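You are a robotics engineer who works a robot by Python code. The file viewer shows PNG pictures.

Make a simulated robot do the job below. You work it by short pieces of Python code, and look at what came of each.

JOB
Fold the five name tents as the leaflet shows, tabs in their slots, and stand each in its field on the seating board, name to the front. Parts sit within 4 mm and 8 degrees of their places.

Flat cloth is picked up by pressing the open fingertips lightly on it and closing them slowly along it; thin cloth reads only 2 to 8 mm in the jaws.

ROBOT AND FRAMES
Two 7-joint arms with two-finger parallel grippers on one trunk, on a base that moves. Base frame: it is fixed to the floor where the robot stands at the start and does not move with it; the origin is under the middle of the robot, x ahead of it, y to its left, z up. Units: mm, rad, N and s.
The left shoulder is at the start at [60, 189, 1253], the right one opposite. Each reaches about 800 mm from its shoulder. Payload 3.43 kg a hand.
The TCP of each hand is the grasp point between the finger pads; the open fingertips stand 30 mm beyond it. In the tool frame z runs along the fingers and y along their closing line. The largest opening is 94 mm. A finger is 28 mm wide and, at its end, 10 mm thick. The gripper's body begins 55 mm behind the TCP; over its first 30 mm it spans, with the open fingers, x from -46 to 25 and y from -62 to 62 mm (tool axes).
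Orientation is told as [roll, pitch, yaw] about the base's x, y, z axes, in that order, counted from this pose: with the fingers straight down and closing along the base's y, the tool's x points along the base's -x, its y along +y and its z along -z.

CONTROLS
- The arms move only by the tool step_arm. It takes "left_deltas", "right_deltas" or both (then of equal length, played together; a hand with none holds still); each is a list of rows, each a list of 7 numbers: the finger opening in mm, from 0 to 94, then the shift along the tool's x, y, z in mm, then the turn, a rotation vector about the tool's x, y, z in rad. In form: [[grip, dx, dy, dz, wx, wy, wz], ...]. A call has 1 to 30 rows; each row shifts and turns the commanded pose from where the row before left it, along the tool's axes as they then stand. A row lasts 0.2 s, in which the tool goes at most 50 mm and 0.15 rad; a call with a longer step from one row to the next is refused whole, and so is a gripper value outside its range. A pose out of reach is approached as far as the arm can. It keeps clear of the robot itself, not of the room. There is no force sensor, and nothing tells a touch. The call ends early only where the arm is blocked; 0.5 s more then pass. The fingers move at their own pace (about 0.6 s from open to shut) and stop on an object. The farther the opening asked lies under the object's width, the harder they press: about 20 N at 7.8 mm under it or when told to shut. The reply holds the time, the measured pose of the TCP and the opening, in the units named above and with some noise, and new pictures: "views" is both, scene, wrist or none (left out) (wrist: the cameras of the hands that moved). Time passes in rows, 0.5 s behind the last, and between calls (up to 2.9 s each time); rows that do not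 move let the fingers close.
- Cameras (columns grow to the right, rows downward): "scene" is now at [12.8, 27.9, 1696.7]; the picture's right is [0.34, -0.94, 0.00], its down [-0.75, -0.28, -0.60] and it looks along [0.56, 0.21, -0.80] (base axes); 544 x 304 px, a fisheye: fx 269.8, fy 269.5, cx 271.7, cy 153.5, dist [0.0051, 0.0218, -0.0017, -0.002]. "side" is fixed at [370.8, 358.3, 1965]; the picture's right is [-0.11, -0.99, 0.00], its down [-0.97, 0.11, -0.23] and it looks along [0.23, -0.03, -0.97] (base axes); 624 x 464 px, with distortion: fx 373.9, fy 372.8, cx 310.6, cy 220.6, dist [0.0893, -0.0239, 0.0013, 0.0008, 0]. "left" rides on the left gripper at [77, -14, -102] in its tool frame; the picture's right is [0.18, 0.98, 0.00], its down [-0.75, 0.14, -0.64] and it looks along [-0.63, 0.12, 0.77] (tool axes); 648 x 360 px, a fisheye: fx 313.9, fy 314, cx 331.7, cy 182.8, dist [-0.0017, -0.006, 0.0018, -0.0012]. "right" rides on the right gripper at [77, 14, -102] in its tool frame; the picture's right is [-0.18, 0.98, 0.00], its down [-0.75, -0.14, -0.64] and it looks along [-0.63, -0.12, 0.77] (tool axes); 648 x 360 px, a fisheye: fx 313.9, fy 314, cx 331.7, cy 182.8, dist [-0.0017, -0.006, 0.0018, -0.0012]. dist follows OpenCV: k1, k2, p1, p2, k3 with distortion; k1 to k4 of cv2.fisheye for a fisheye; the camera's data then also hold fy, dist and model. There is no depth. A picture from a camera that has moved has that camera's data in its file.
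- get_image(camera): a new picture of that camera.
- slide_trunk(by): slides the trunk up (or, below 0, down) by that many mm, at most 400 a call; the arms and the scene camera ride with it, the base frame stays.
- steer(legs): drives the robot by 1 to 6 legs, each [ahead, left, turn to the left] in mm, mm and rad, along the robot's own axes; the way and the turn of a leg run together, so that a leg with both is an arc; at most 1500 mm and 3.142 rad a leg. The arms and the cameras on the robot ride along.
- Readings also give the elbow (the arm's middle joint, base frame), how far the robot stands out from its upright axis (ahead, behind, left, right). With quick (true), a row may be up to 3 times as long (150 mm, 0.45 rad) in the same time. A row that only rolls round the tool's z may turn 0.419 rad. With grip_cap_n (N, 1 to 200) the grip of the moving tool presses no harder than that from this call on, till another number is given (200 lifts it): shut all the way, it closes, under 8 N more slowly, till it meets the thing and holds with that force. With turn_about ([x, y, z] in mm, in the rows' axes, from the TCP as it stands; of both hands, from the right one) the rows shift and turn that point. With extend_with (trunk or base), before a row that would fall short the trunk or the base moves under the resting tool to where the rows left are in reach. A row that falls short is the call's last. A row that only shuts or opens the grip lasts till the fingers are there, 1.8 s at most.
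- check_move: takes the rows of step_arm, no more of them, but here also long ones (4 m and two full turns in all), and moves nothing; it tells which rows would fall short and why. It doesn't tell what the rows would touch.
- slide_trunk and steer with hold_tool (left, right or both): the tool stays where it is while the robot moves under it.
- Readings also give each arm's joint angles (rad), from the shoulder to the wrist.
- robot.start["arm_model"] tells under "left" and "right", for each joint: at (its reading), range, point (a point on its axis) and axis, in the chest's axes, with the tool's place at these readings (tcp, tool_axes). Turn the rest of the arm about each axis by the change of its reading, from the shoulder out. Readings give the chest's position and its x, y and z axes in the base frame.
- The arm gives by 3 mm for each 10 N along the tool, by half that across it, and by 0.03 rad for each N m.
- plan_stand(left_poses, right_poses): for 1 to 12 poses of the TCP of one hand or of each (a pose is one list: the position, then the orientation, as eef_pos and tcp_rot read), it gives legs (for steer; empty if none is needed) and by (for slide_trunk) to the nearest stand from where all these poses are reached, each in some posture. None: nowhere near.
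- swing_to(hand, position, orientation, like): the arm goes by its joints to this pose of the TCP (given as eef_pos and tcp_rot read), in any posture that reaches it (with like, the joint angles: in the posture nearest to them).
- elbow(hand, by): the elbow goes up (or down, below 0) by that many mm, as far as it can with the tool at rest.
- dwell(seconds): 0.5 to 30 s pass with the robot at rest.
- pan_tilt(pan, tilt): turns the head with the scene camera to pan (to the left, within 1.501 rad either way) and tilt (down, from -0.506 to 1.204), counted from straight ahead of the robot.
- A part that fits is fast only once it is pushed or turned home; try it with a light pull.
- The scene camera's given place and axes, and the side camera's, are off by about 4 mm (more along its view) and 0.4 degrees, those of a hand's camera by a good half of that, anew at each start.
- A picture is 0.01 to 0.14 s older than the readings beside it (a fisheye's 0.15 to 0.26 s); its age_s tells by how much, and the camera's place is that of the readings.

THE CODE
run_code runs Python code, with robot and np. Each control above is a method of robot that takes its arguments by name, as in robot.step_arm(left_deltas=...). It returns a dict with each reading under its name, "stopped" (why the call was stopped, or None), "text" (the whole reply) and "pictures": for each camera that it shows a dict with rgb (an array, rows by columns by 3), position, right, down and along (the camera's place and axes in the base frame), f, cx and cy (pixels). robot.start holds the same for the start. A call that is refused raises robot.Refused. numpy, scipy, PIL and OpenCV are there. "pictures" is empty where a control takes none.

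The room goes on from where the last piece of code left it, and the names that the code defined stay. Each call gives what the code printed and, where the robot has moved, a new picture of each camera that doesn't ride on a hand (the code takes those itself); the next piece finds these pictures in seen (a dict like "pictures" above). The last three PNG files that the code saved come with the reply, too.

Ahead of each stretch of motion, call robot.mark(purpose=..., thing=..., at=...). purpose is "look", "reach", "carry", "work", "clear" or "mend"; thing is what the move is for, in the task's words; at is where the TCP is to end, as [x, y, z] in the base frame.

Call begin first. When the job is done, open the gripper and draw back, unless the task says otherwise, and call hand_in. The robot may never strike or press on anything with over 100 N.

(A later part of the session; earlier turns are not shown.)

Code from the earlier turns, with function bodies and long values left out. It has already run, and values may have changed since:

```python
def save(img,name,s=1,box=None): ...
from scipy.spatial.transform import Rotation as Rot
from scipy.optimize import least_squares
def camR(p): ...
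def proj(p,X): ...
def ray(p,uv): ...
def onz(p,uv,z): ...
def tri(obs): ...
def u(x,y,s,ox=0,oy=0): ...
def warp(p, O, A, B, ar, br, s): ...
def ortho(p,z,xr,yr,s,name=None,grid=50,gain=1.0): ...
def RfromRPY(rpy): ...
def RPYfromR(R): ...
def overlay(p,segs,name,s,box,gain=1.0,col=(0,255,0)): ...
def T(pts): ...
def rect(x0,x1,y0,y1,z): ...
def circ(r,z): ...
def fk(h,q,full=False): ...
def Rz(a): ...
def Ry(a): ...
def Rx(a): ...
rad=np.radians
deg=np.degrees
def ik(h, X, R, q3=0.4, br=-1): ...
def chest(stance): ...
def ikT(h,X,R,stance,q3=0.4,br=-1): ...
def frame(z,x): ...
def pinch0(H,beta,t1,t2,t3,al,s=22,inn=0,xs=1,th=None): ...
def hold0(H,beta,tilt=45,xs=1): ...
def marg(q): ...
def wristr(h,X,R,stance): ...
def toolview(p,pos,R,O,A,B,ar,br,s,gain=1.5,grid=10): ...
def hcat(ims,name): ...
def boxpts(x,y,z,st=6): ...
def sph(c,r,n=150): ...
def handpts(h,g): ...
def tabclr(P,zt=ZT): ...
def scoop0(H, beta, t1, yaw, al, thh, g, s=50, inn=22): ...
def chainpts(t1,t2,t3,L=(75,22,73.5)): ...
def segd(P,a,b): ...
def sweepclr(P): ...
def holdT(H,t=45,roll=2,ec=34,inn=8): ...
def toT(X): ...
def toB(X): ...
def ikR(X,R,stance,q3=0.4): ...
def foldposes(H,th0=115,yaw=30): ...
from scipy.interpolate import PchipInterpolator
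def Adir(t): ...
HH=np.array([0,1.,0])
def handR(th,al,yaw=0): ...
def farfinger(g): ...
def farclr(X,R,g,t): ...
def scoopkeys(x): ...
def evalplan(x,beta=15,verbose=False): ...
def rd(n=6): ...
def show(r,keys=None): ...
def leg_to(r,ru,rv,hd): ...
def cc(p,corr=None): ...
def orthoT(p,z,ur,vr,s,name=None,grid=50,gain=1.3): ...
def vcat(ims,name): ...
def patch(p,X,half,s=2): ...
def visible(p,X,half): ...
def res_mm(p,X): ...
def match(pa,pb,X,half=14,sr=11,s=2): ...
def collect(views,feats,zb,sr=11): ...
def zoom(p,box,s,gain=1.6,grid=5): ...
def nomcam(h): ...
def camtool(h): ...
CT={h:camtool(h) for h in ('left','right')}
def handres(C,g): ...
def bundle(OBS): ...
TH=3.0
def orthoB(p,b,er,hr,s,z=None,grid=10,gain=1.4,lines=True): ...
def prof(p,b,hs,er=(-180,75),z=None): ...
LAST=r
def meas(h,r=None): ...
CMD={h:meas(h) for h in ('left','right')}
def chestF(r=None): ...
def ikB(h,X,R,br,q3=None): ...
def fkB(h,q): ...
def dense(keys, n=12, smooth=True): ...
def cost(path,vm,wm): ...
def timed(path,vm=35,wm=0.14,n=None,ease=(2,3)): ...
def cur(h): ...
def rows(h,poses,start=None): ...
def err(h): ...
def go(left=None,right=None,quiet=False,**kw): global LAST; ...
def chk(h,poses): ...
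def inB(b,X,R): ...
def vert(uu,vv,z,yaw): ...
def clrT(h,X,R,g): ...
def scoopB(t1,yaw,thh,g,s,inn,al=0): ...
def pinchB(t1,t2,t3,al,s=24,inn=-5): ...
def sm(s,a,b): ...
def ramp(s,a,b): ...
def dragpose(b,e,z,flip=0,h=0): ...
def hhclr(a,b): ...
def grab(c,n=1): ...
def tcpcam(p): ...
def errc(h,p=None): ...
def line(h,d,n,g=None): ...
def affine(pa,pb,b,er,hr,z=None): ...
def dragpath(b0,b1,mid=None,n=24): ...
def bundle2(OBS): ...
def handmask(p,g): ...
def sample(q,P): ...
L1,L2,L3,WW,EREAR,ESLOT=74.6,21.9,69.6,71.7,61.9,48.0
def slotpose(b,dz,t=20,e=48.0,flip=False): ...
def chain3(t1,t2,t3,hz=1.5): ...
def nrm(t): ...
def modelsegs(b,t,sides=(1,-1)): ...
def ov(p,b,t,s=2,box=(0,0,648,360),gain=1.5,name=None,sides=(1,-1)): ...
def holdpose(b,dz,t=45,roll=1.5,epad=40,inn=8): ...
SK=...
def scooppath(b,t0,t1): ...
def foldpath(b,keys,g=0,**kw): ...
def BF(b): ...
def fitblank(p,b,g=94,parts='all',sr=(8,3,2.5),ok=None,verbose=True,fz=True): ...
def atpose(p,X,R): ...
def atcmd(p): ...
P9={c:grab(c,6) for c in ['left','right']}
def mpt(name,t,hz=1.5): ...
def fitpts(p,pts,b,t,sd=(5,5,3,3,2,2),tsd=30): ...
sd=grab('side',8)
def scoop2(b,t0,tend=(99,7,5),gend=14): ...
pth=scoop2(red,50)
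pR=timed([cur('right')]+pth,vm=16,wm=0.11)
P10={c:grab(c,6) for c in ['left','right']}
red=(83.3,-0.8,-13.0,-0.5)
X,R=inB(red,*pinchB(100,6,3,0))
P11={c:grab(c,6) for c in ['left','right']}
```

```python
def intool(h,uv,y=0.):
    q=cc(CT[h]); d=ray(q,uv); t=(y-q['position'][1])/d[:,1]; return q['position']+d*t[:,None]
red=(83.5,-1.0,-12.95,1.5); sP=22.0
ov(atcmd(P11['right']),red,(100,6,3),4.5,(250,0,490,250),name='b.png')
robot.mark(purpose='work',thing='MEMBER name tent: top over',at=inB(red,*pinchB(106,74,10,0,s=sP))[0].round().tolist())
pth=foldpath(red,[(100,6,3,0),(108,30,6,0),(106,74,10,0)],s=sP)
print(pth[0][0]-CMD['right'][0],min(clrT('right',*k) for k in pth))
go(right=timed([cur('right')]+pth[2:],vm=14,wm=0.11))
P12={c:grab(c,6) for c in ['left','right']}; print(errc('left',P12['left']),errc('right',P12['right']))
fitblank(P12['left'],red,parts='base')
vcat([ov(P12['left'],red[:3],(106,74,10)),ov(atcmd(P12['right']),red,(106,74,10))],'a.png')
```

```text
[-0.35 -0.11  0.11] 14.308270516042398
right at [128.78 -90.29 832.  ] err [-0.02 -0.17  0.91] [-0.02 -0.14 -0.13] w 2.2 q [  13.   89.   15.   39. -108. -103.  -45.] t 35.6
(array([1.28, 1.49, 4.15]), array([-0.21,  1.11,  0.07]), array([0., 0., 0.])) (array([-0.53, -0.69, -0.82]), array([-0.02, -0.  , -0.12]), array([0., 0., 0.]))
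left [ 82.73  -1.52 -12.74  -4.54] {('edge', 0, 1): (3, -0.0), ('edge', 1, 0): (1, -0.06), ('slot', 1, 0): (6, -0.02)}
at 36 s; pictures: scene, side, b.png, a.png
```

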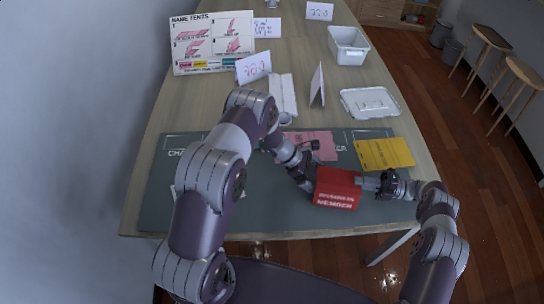

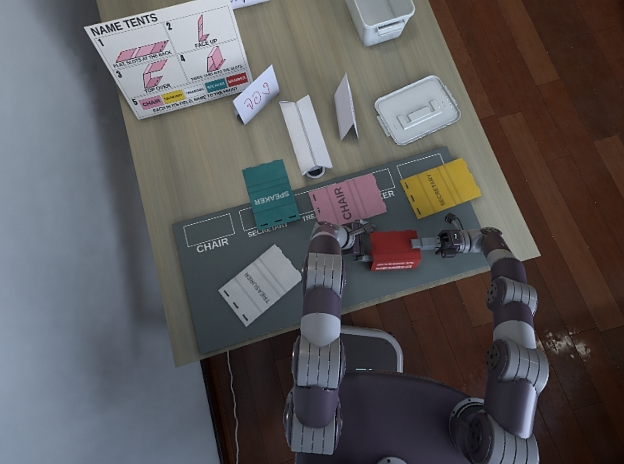

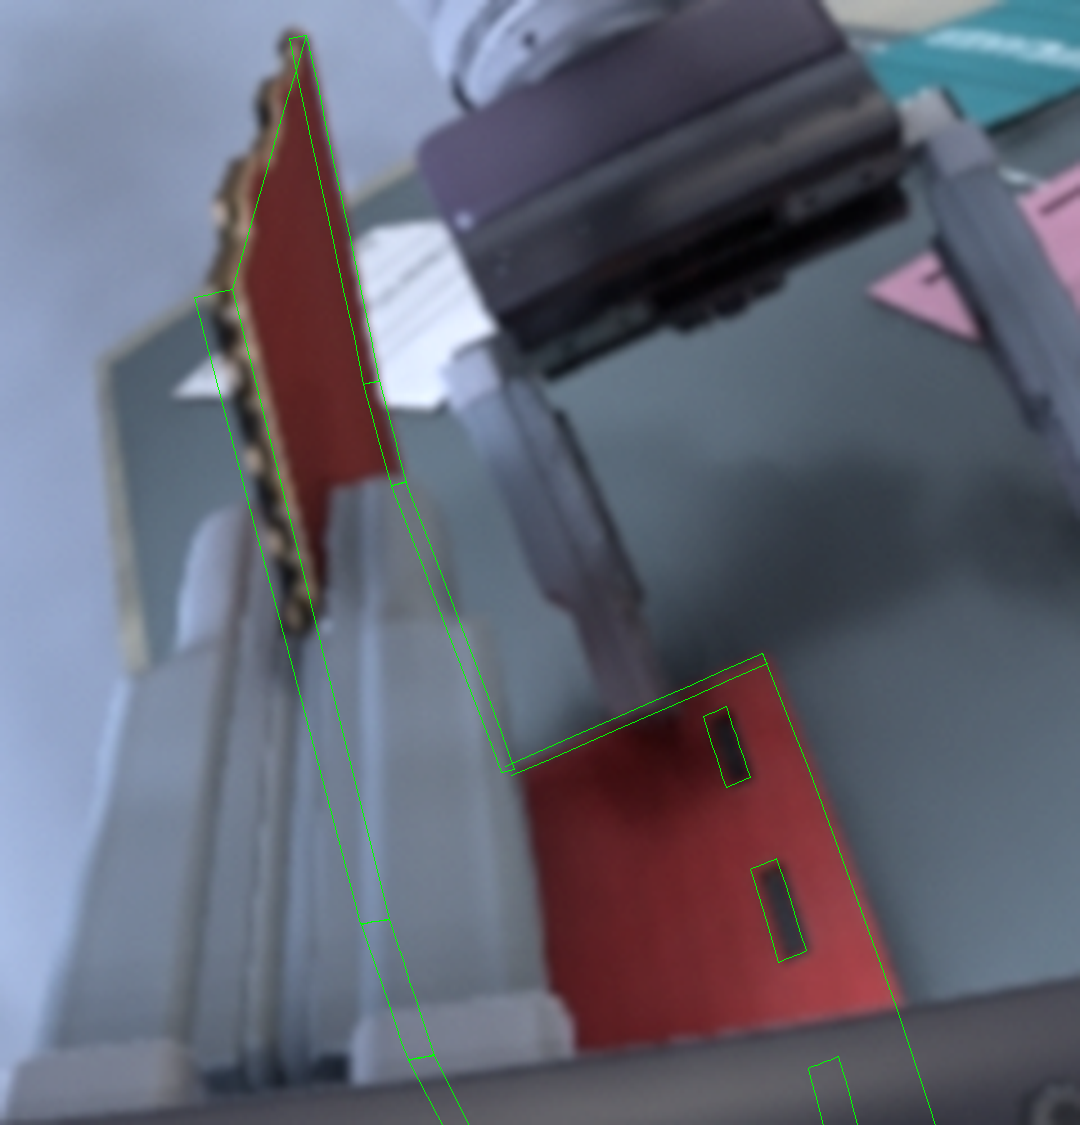

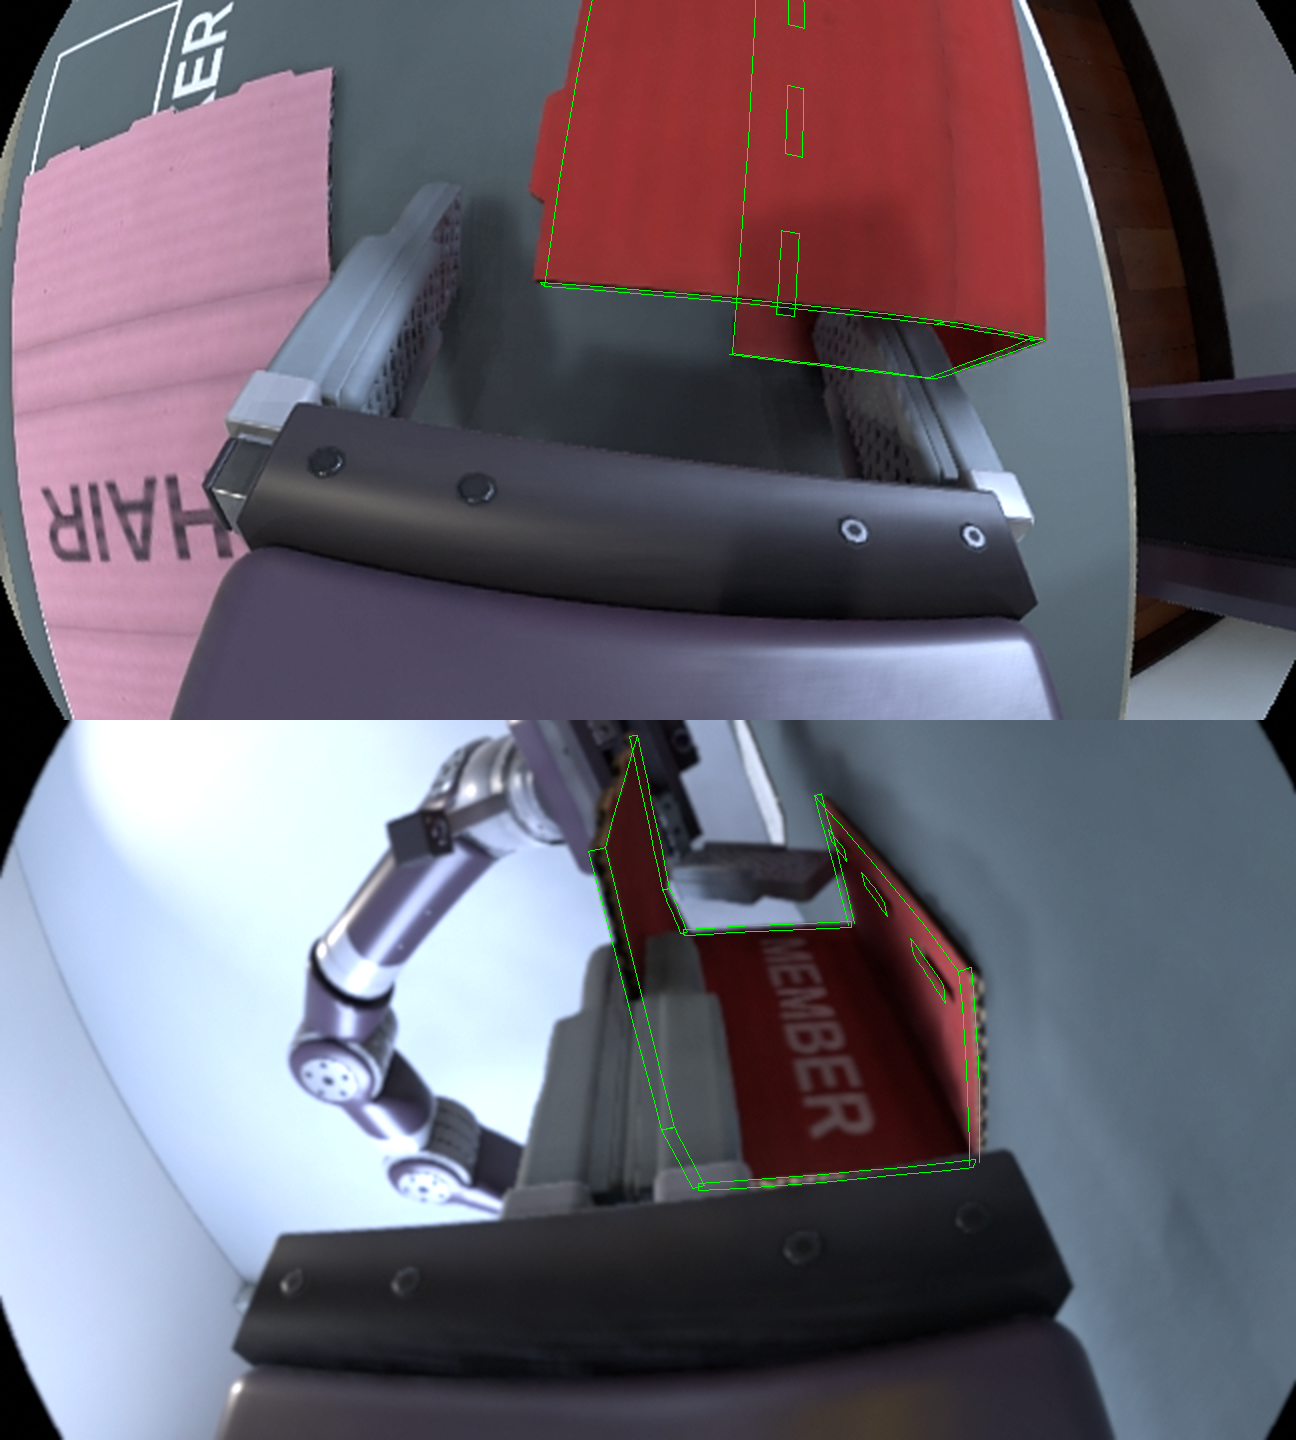

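```python
red=(83.5,-1.0,-12.95,1.5)
robot.mark(purpose='work',thing='MEMBER name tent: tabs into the slots',at=inB(red,*pinchB(110,70,90,35,s=21))[0].round().tolist())
sl=[inB(red,*pinchB(106,74,10,35*f,s=sP+(21-sP)*f,inn=-5))+(6.5,) for f in np.linspace(0,1,15)]
p=[cur('right')[:2]+(6.5,)]+timed(sl,vm=14,wm=0.12,ease=(1,1)); p+=[p[-1][:2]+(0.,)]; print(len(p))
go(right=p)
P13={c:grab(c,6) for c in ['left','right']}; print(errc('left',P13['left']),errc('right',P13['right']))
vcat([ov(P13['left'],red[:3],(106,74,10)),ov(atcmd(P13['right']),red,(106,74,10))],'a.png')
zoom(P13['right'],(280,20,560,260),5,1.5,10).save('b.png')
```

```text
9
right at [128.08 -89.15 831.3 ] err [0.23 0.75 0.04] [ 0.2  -0.28  0.23] w 7.4 q [ 15.  61.  39.  69. -81. -83. -72.] t 43.0
(array([0.46, 2.12, 3.75]), array([-0.23,  1.11, -0.01]), array([0., 0., 0.])) (array([0.01, 1.41, 0.39]), array([ 0.19, -0.25,  0.06]), array([0., 0., 0.]))
at 43 s; pictures: scene, side, a.png, b.png
```

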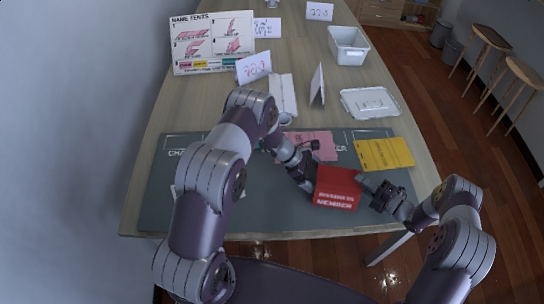

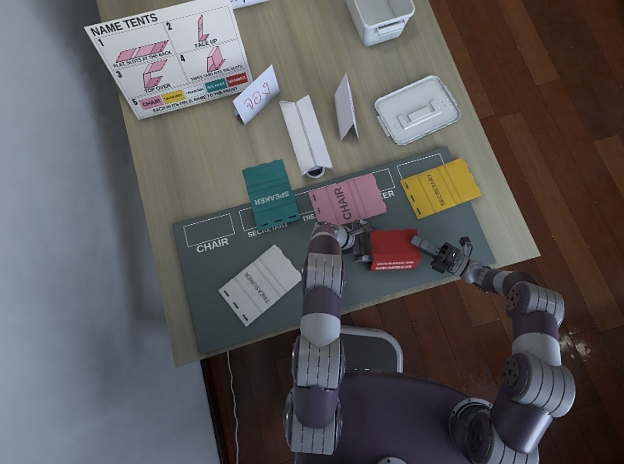

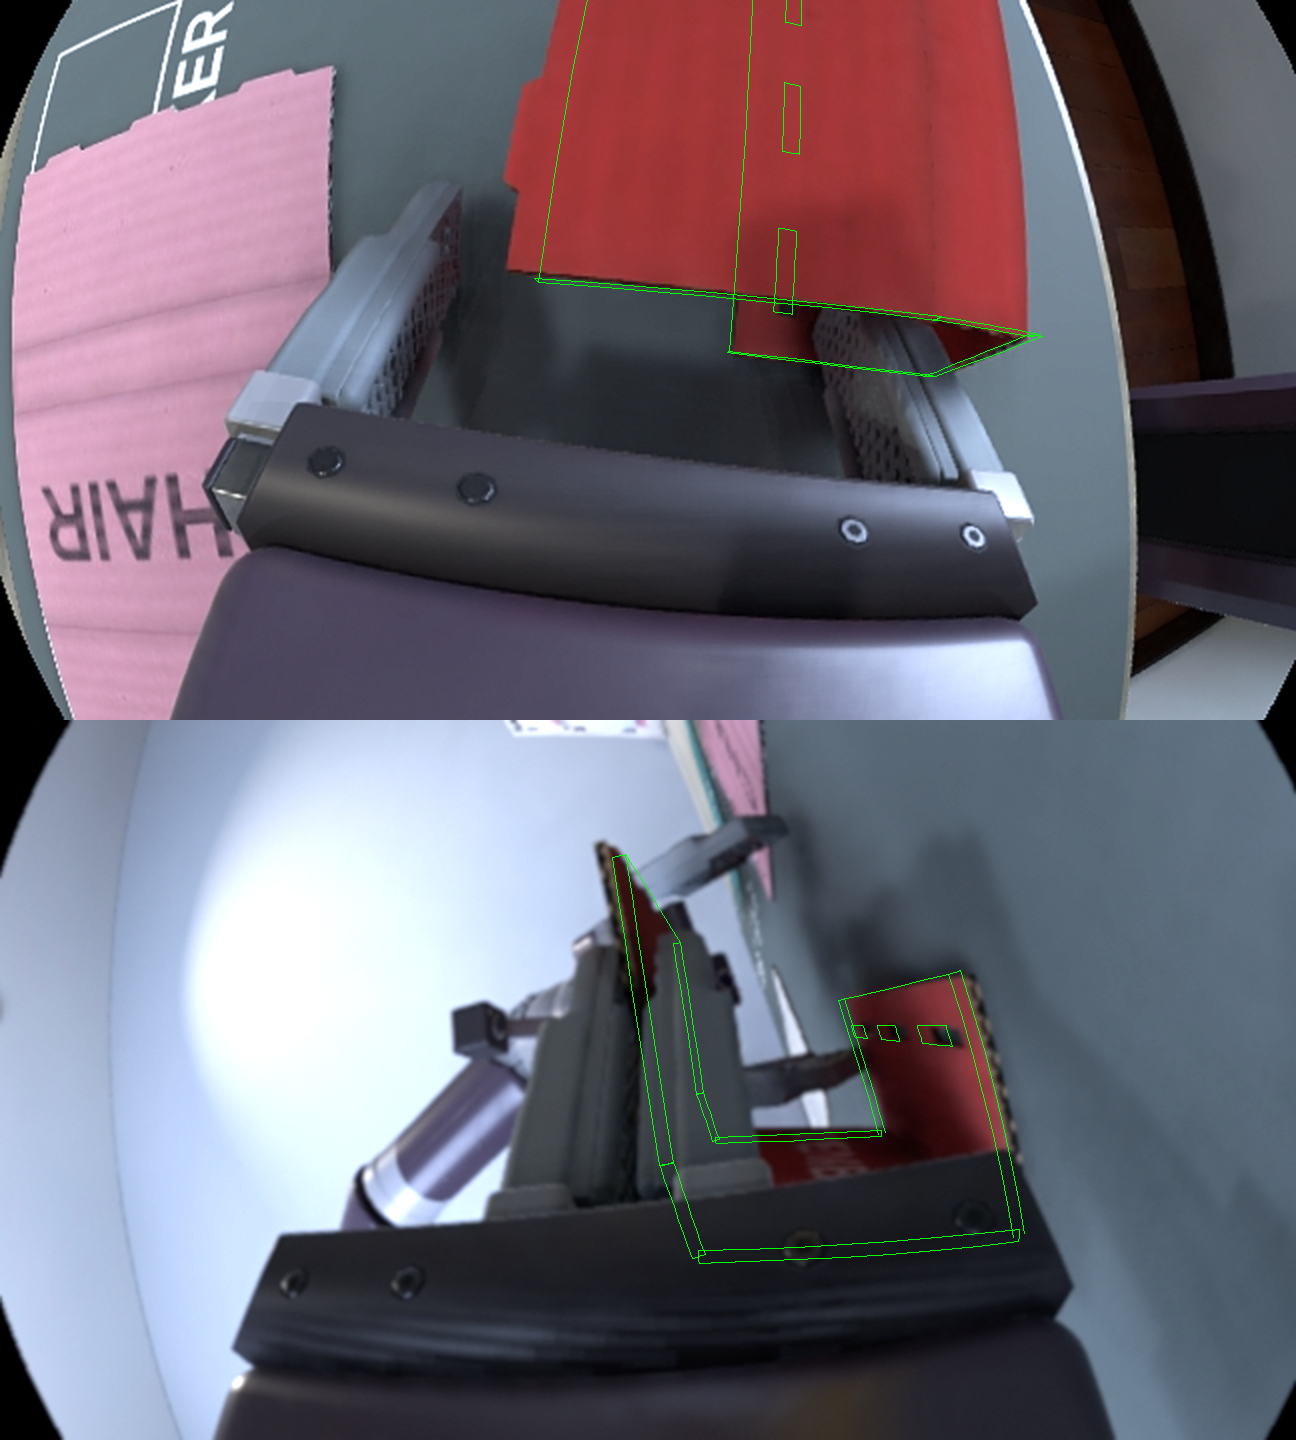

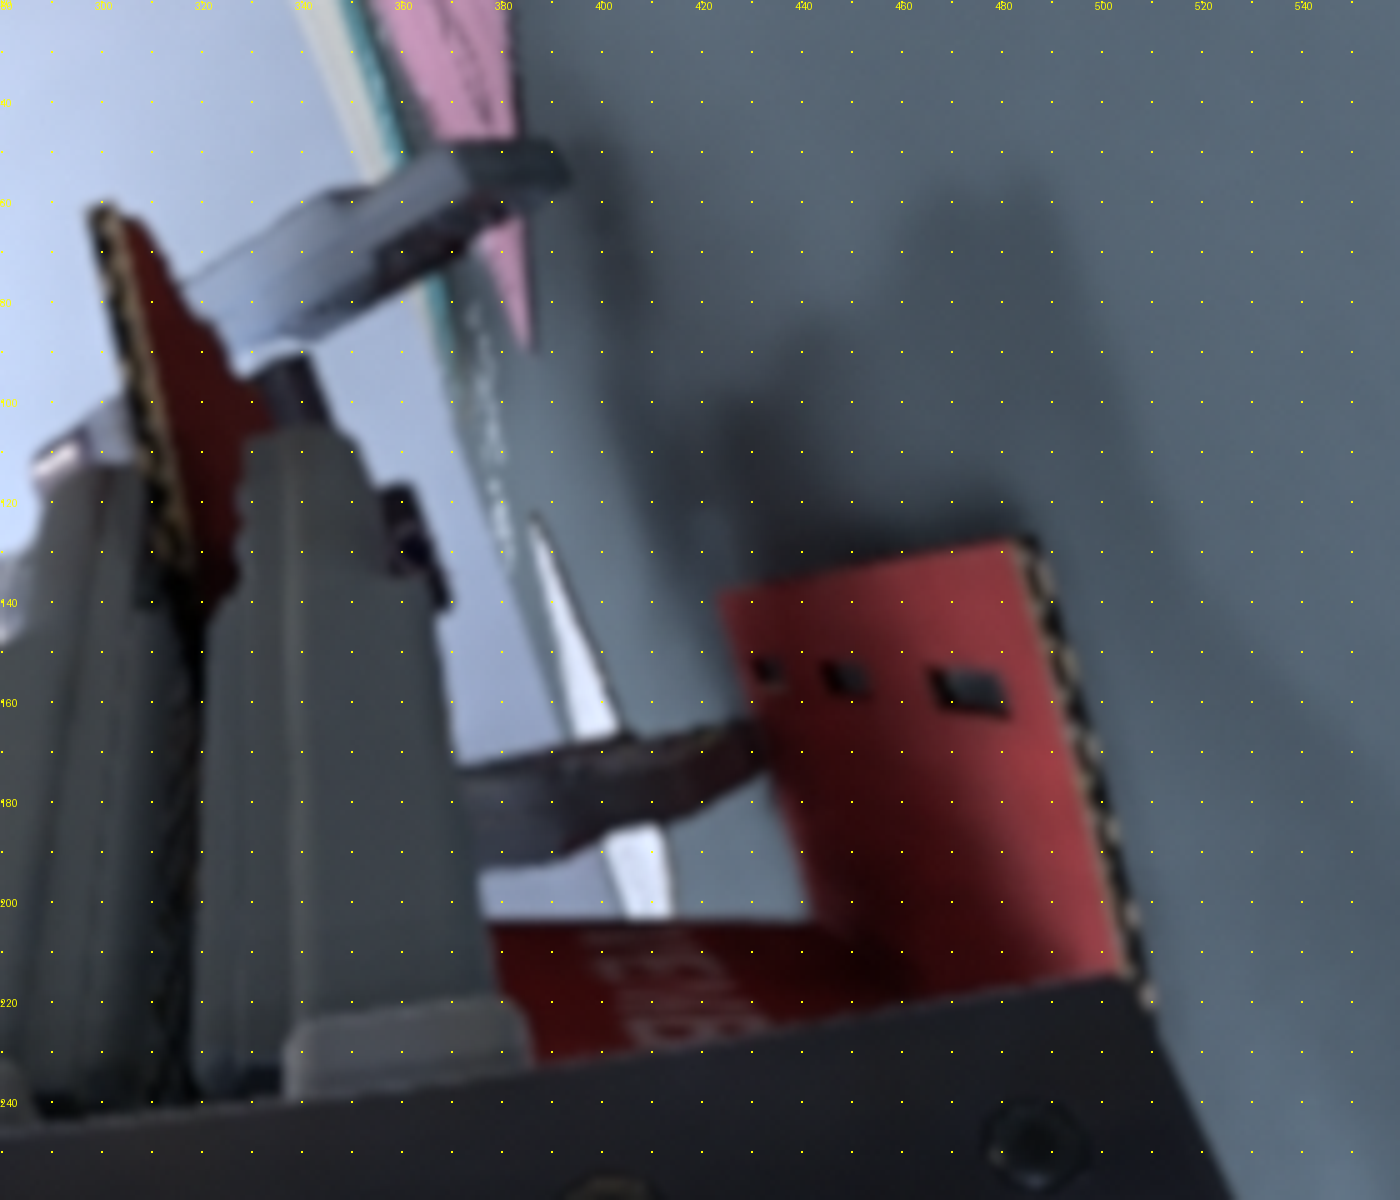

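```python
print(LAST['text'])
P14={c:grab(c,6) for c in ['left','right']}
hcat([zoom(P13['right'],(270,40,400,250),5,1.8,10),zoom(P14['right'],(270,40,400,250),5,1.8,10)],'b.png')
```

```text
time: 43.0
left_eef_pos: [560.2, 155.6, 793.9]
left_tcp_rot: [-0.013, 0.792, 1.48]
left_width: 94.0
left_joint angles: [0.024, 0.955, 0.485, 1.309, 1.302, 0.826, 0.532]
left_elbow: [437.3, 324.4, 1175.0]
right_eef_pos: [529.6, 6.1, 831.3]
right_tcp_rot: [-1.476, -0.142, 2.483]
right_width: 7.4
right_joint angles: [0.255, 1.061, 0.689, 1.206, -1.407, -1.445, -1.248]
right_elbow: [332.8, -120.9, 1109.5]
right joints allow a turn about the tool's z of: [4.363, -1.92]
trunk travel left (down, up): [-665.0, 325.0]
robot x, y, heading: [50.3, 205.2, -0.202]
stands out: [571.0, 253.0, 264.0, 335.0]
chest position: [53.8, 205.4, 1097.7]
chest axes: [[0.9784, -0.2067, -0.0011], [0.2067, 0.9784, 0.0006], [0.0009, -0.0008, 1.0]]
head pan, tilt: [0.353, 0.925]
at 43 s; pictures: b.png
```

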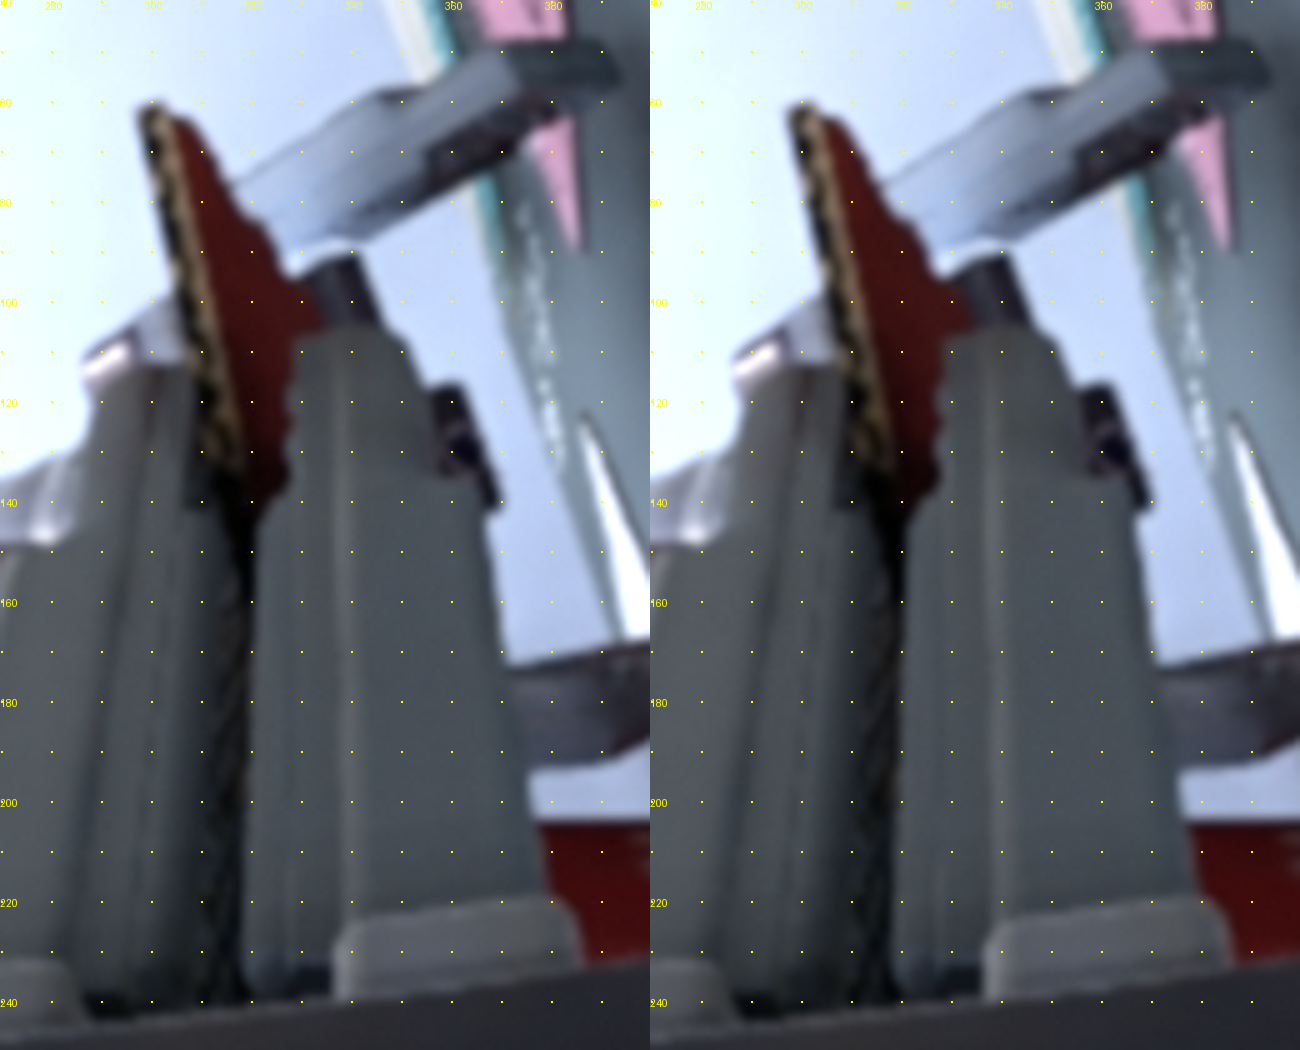

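```python
go(right=[cur('right')[:2]+(0.,)],grip_cap_n=200)
P14={c:grab(c,6) for c in ['left','right']}
hcat([zoom(P13['right'],(270,40,400,250),5,1.8,10),zoom(P14['right'],(270,40,400,250),5,1.8,10)],'b.png')
vcat([ov(P14['left'],red[:3],(106,74,10)),ov(atcmd(P14['right']),red,(106,74,10))],'a.png')
```

```text
right at [128.08 -89.15 831.3 ] err [0.23 0.75 0.04] [ 0.2  -0.28  0.23] w 7.4 q [ 15.  61.  39.  69. -81. -83. -72.] t 43.3
at 43 s; pictures: scene, side, b.png, a.png
```

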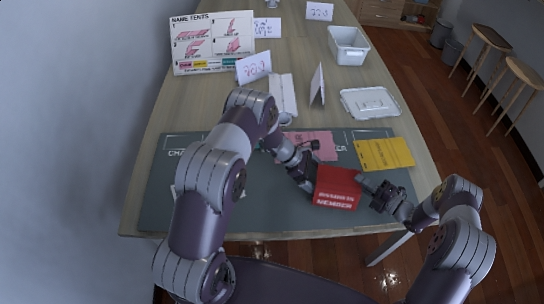

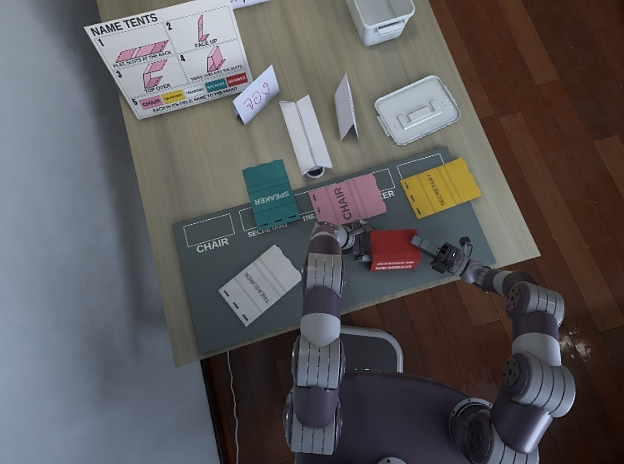

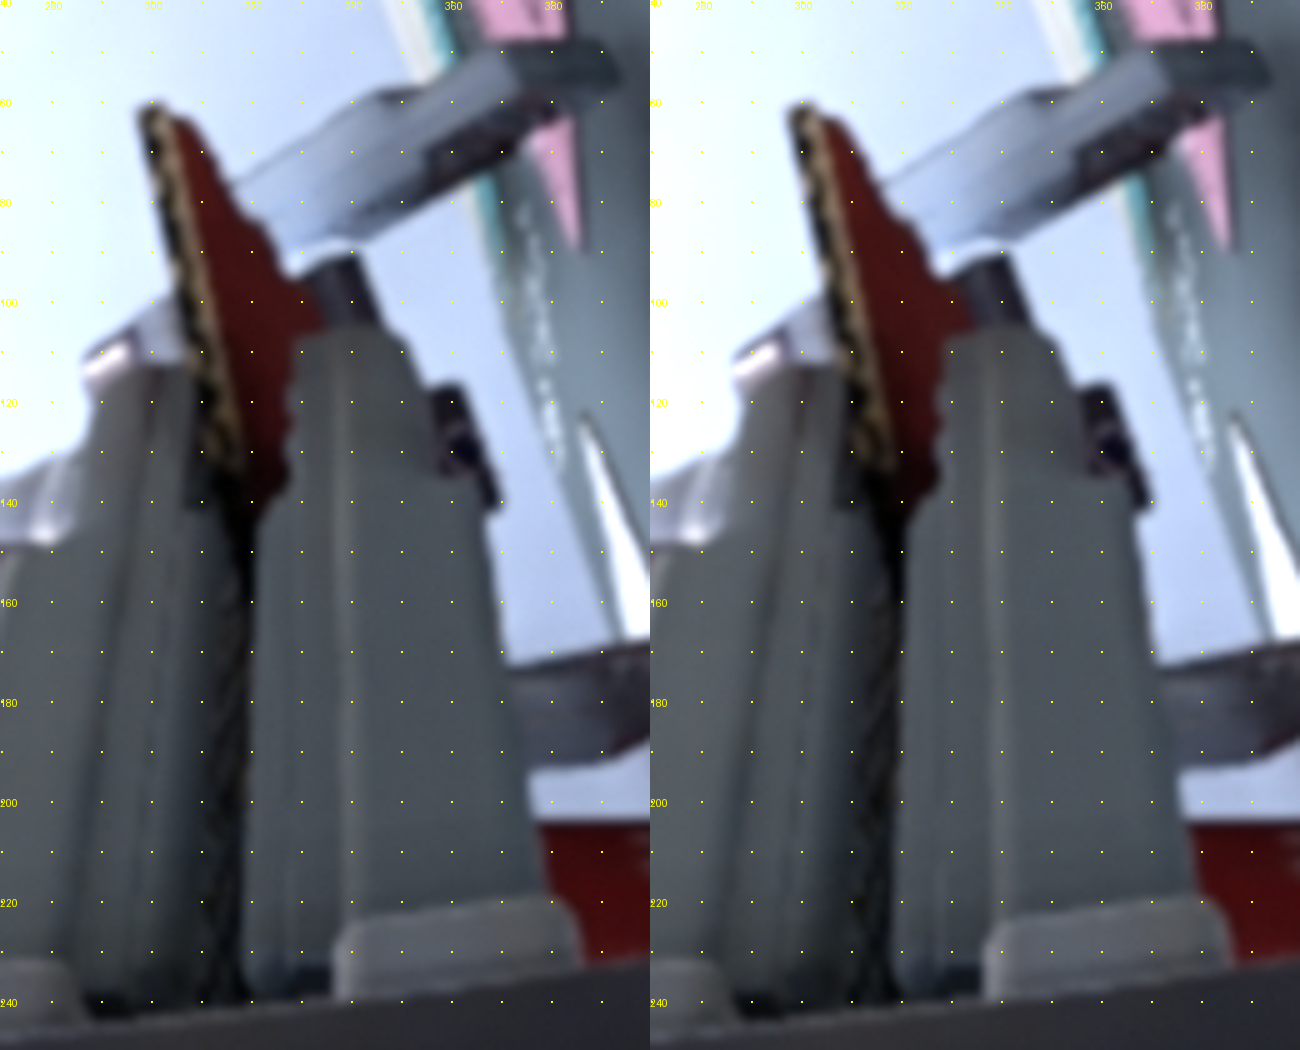

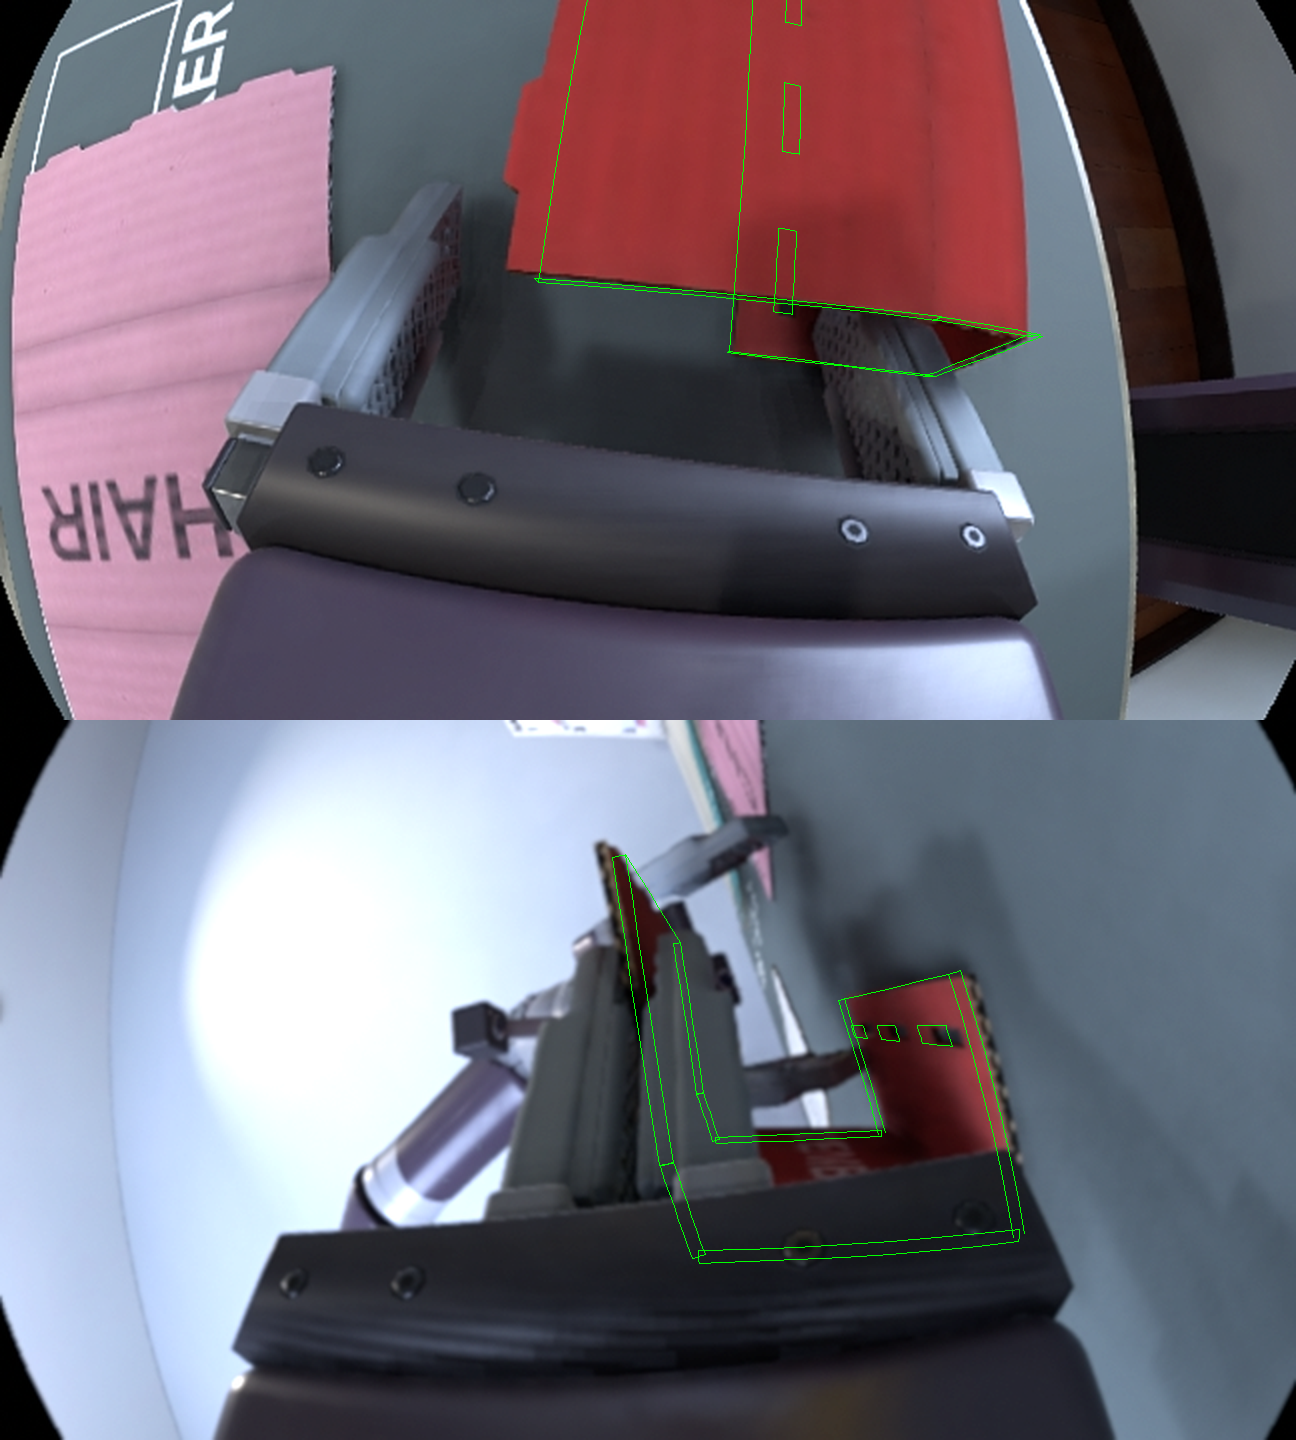

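```python
def fitmulti(views,b,t,sd=(5,5,3,3,1,1),tsd=15,hz=1.5,offsd=2.0):
    # views: [(picture,{name:uv})]; the first picture's frame is the reference, the others may shift
    b=list(b)+[0]*(4-len(b)); x0=np.array(b+[0,0]+list(t)+[0]*6*(len(views)-1),float); qs=[cc(p) for p,_ in views]
    def f(x):
        O,Rb=BF(x[:4]); Rb=Rb@Rx(rad(x[4]))@Ry(rad(x[5])); out=[]
        for i,(q,(p,pts)) in enumerate(zip(qs,views)):
            P=np.array([mpt(n,x[6:9],hz) for n in pts])
            if i: k=x[3+6*i:9+6*i]; P=Rot.from_rotvec(rad(k[3:])).apply(P)+k[:3]; out.append(k/[offsd,offsd,offsd,.5,.5,.5])
            out.append(((proj(q,P@Rb.T+O)-np.array(list(pts.values())))/0.7).ravel())
        return np.r_[np.concatenate(out),(x[:6]-x0[:6])/sd,(x[6:9]-x0[6:9])/tsd]
    s=least_squares(f,x0,loss='soft_l1'); x=s.x; print('b',x[:4],'roll,pitch',x[4:6],'t',x[6:9],'off',x[9:]); print((s.fun[:-9]).round(1)); return x
_mpt=mpt
def mpt(name,t,hz=1.5):
    k,h=name; c=chain3(*t,hz); T=np.cumsum(t); hh=HH*(h*WW if abs(h)==1 else h)
    if k=='h2o': return hh+c[1]-(nrm(T[0])+nrm(T[1]))/(1+nrm(T[0])@nrm(T[1]))*hz
    if k=='h3o': return hh+c[2]-(nrm(T[1])+nrm(T[2]))/(1+nrm(T[1])@nrm(T[2]))*hz
    if k=='tabo': return hh+c[3]-nrm(T[2])*hz
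    return _mpt(name,t,hz)
x=fitmulti([(atcmd(P14['right']),{('rear',1):(423.5,138.5),('rear',-1):(482.5,127.5),('slot',47.7):(433,153.5),('slot',0):(448,155),('slot',-47.7):(473.5,158),('h1',1):(442,204),('sh',-1):(303.5,61.5),('sho',-1):(297,61.5)}),
  (P14['left'],{('rear',1):(366,177),('sho',1):(254.5,135),('h2o',1):(513.5,168)})],red,(108,72,6))
def inhand(x):
    O,Rb=BF(x[:4]); T=x[6:9].sum(); c=chain3(*x[6:9]); X,R=CMD['right']; Xb=Rb.T@(X-O); Rr=Rb.T@R
    F=np.c_[Adir(T),HH,nrm(T)]; loc=F.T@(Xb-c[2]+HH*WW); Rl=F.T@Rr
    print('s,inn,n',loc,'tilt',deg(Rot.from_matrix((F@Rl)@handR(T,35).T).as_rotvec())); return loc,Rl
IH=inhand(x)
vcat([ov(P14['left'],red[:3],x[6:9]),ov(atcmd(P14['right']),x[:4],x[6:9])],'a.png')
```

```text
b [ 82.79  -1.77 -13.58  -1.11] roll,pitch [-0.21  0.66] t [108.61  68.62   7.43] off [-0.86  1.55  0.69  0.28  0.    0.43]
[-1.1  0.1 -0.   0.   0.5  1.1  1.2  0.7 -0.4 -0.8 -0.5 -0.6  0.2 -1.3 -0.2  1.5 -0.4  0.8  0.3  0.6  0.   0.9 -0.  -0.4  0.  -0.  -0.1  0.2]
s,inn,n [18.84 -3.39 -0.45] tilt [-0.03  5.34  0.63]
at 43 s; pictures: a.png
```

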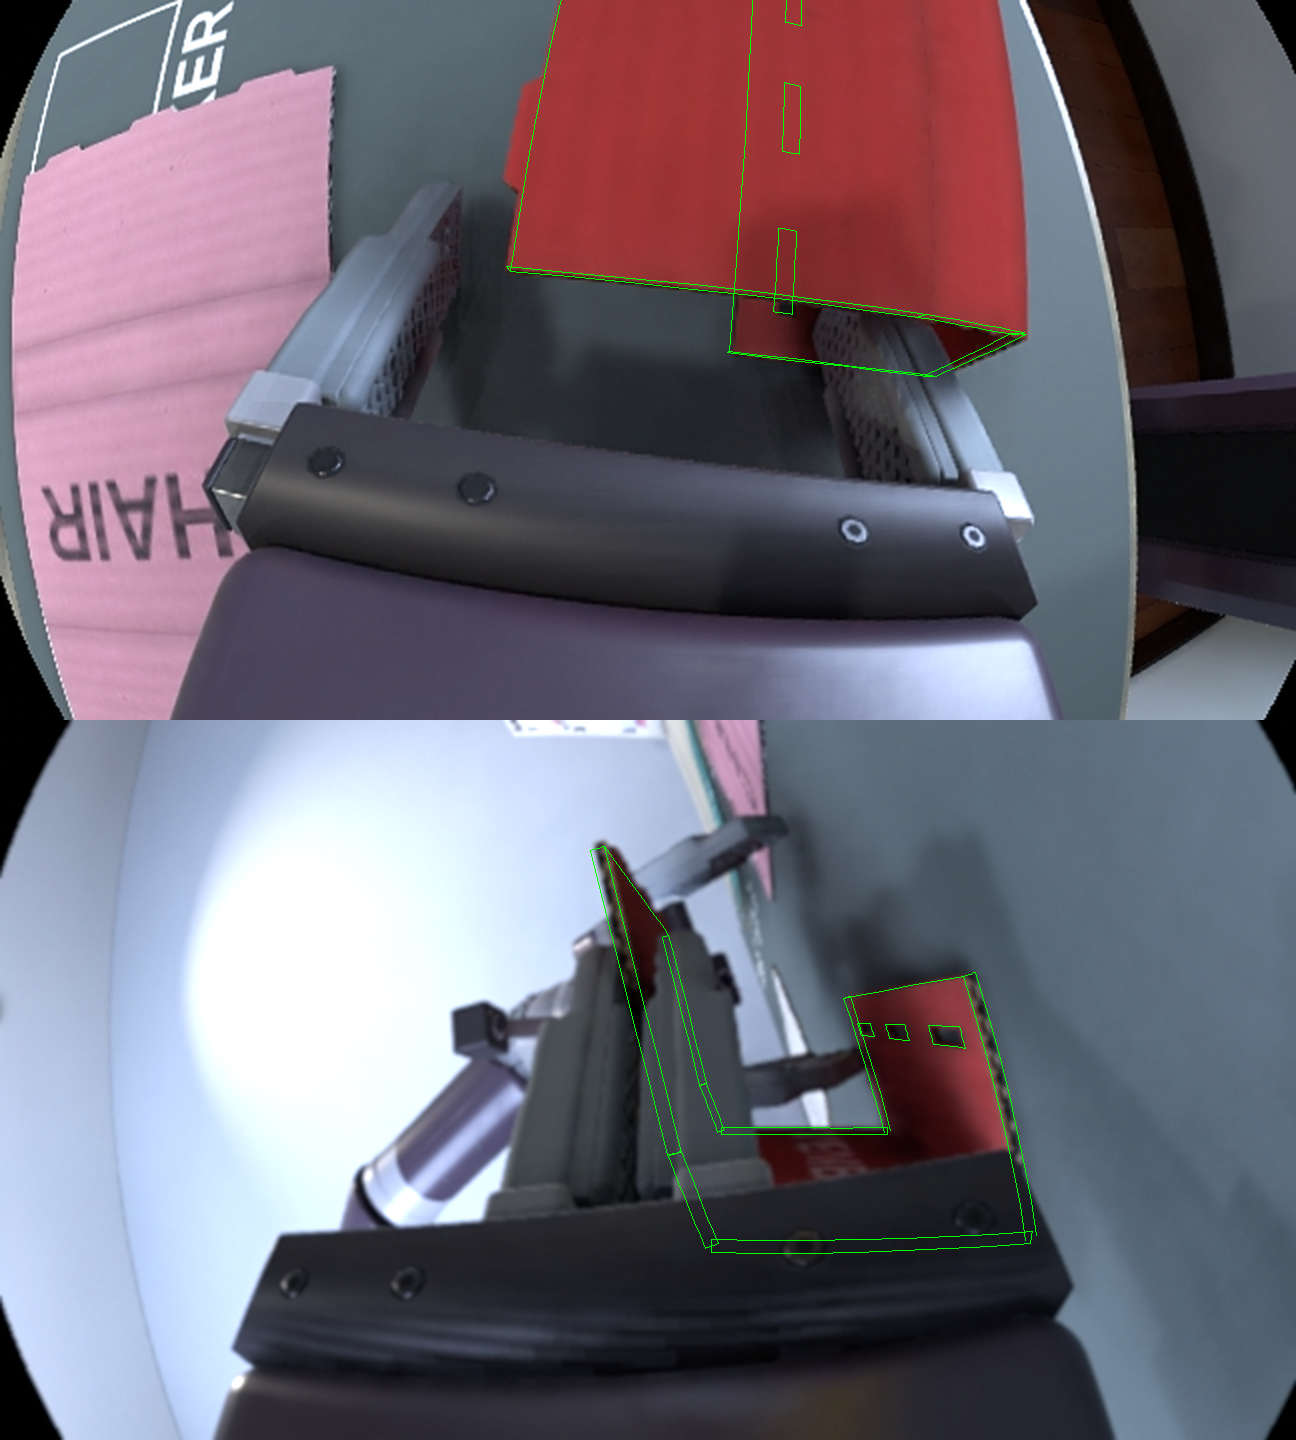

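```python
bR=tuple(x[:4]); tnow=x[6:9]
def anglesfor(te,tz,T):
    p3=np.array([te,0,tz])-L3*Adir(T)
    s=least_squares(lambda a:(np.array([0,0,1.5])+L1*Adir(a[0])+L2*Adir(a[0]+a[1])-p3)[[0,2]],[108,68]); return np.array([s.x[0],s.x[1],T-s.x.sum()])
def handfor(b,t,IH):
    T=sum(t); F=np.c_[Adir(T),HH,nrm(T)]; return inB(b,chain3(*t)[2]-HH*WW+F@IH[0],F@IH[1])
def anglepath(b,keys,IH,g=0.):
    keys=np.array(keys,float); d=np.r_[0,np.cumsum(np.abs(np.diff(keys,axis=0)).sum(1))]; f=PchipInterpolator(d,keys)
    ts=[f(s) for s in np.linspace(0,d[-1],int(d[-1]/2)+3)]; return [handfor(b,t,IH)+(g,) for t in ts],ts
print(anglesfor(48,1.3,270),anglesfor(48,7.5,265),anglesfor(49,7.5,264))
pth,ts=anglepath(bR,[tnow,(105,65,50),anglesfor(49,7.5,264)],IH)
print([chain3(*t)[3][[0,2]].round().tolist() for t in ts[::4]],min(clrT('right',*k) for k in pth))
go(right=timed(pth,vm=12,wm=0.11))
P15={c:grab(c,6) for c in ['left','right']}; print(errc('left',P15['left']),errc('right',P15['right']))
vcat([ov(P15['left'],red[:3],ts[-1]),ov(atcmd(P15['right']),bR,ts[-1])],'a.png')
zoom(P15['right'],(270,20,470,170),7,1.8,10).save('b.png')
zoom(P15['left'],(340,0,540,220),5,1.5,10).save('c.png')
```

```text
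[110.48  70.78  88.74] [105.81  64.84  94.35] [105.62  65.52  92.86]
[[115.0, 68.0], [113.0, 63.0], [111.0, 58.0], [108.0, 53.0], [105.0, 48.0], [101.0, 42.0], [96.0, 35.0], [91.0, 29.0], [84.0, 23.0], [76.0, 17.0], [68.0, 13.0], [59.0, 10.0], [49.0, 7.0]] 20.745044303187342
right at [108.04 -84.78 818.6 ] err [-0.02  0.34  1.48] [-0.21 -0.24  0.1 ] w 8.1 q [  10.   63.   17.   72. -122.  -67.   27.] t 47.0
(array([0.62, 2.14, 3.87]), array([-0.29,  1.11,  0.05]), array([0., 0., 0.])) (array([0.08, 0.99, 1.64]), array([-0.27, -0.24,  0.11]), array([0., 0., 0.]))
at 47 s; pictures: scene, side, a.png, b.png, c.png
```

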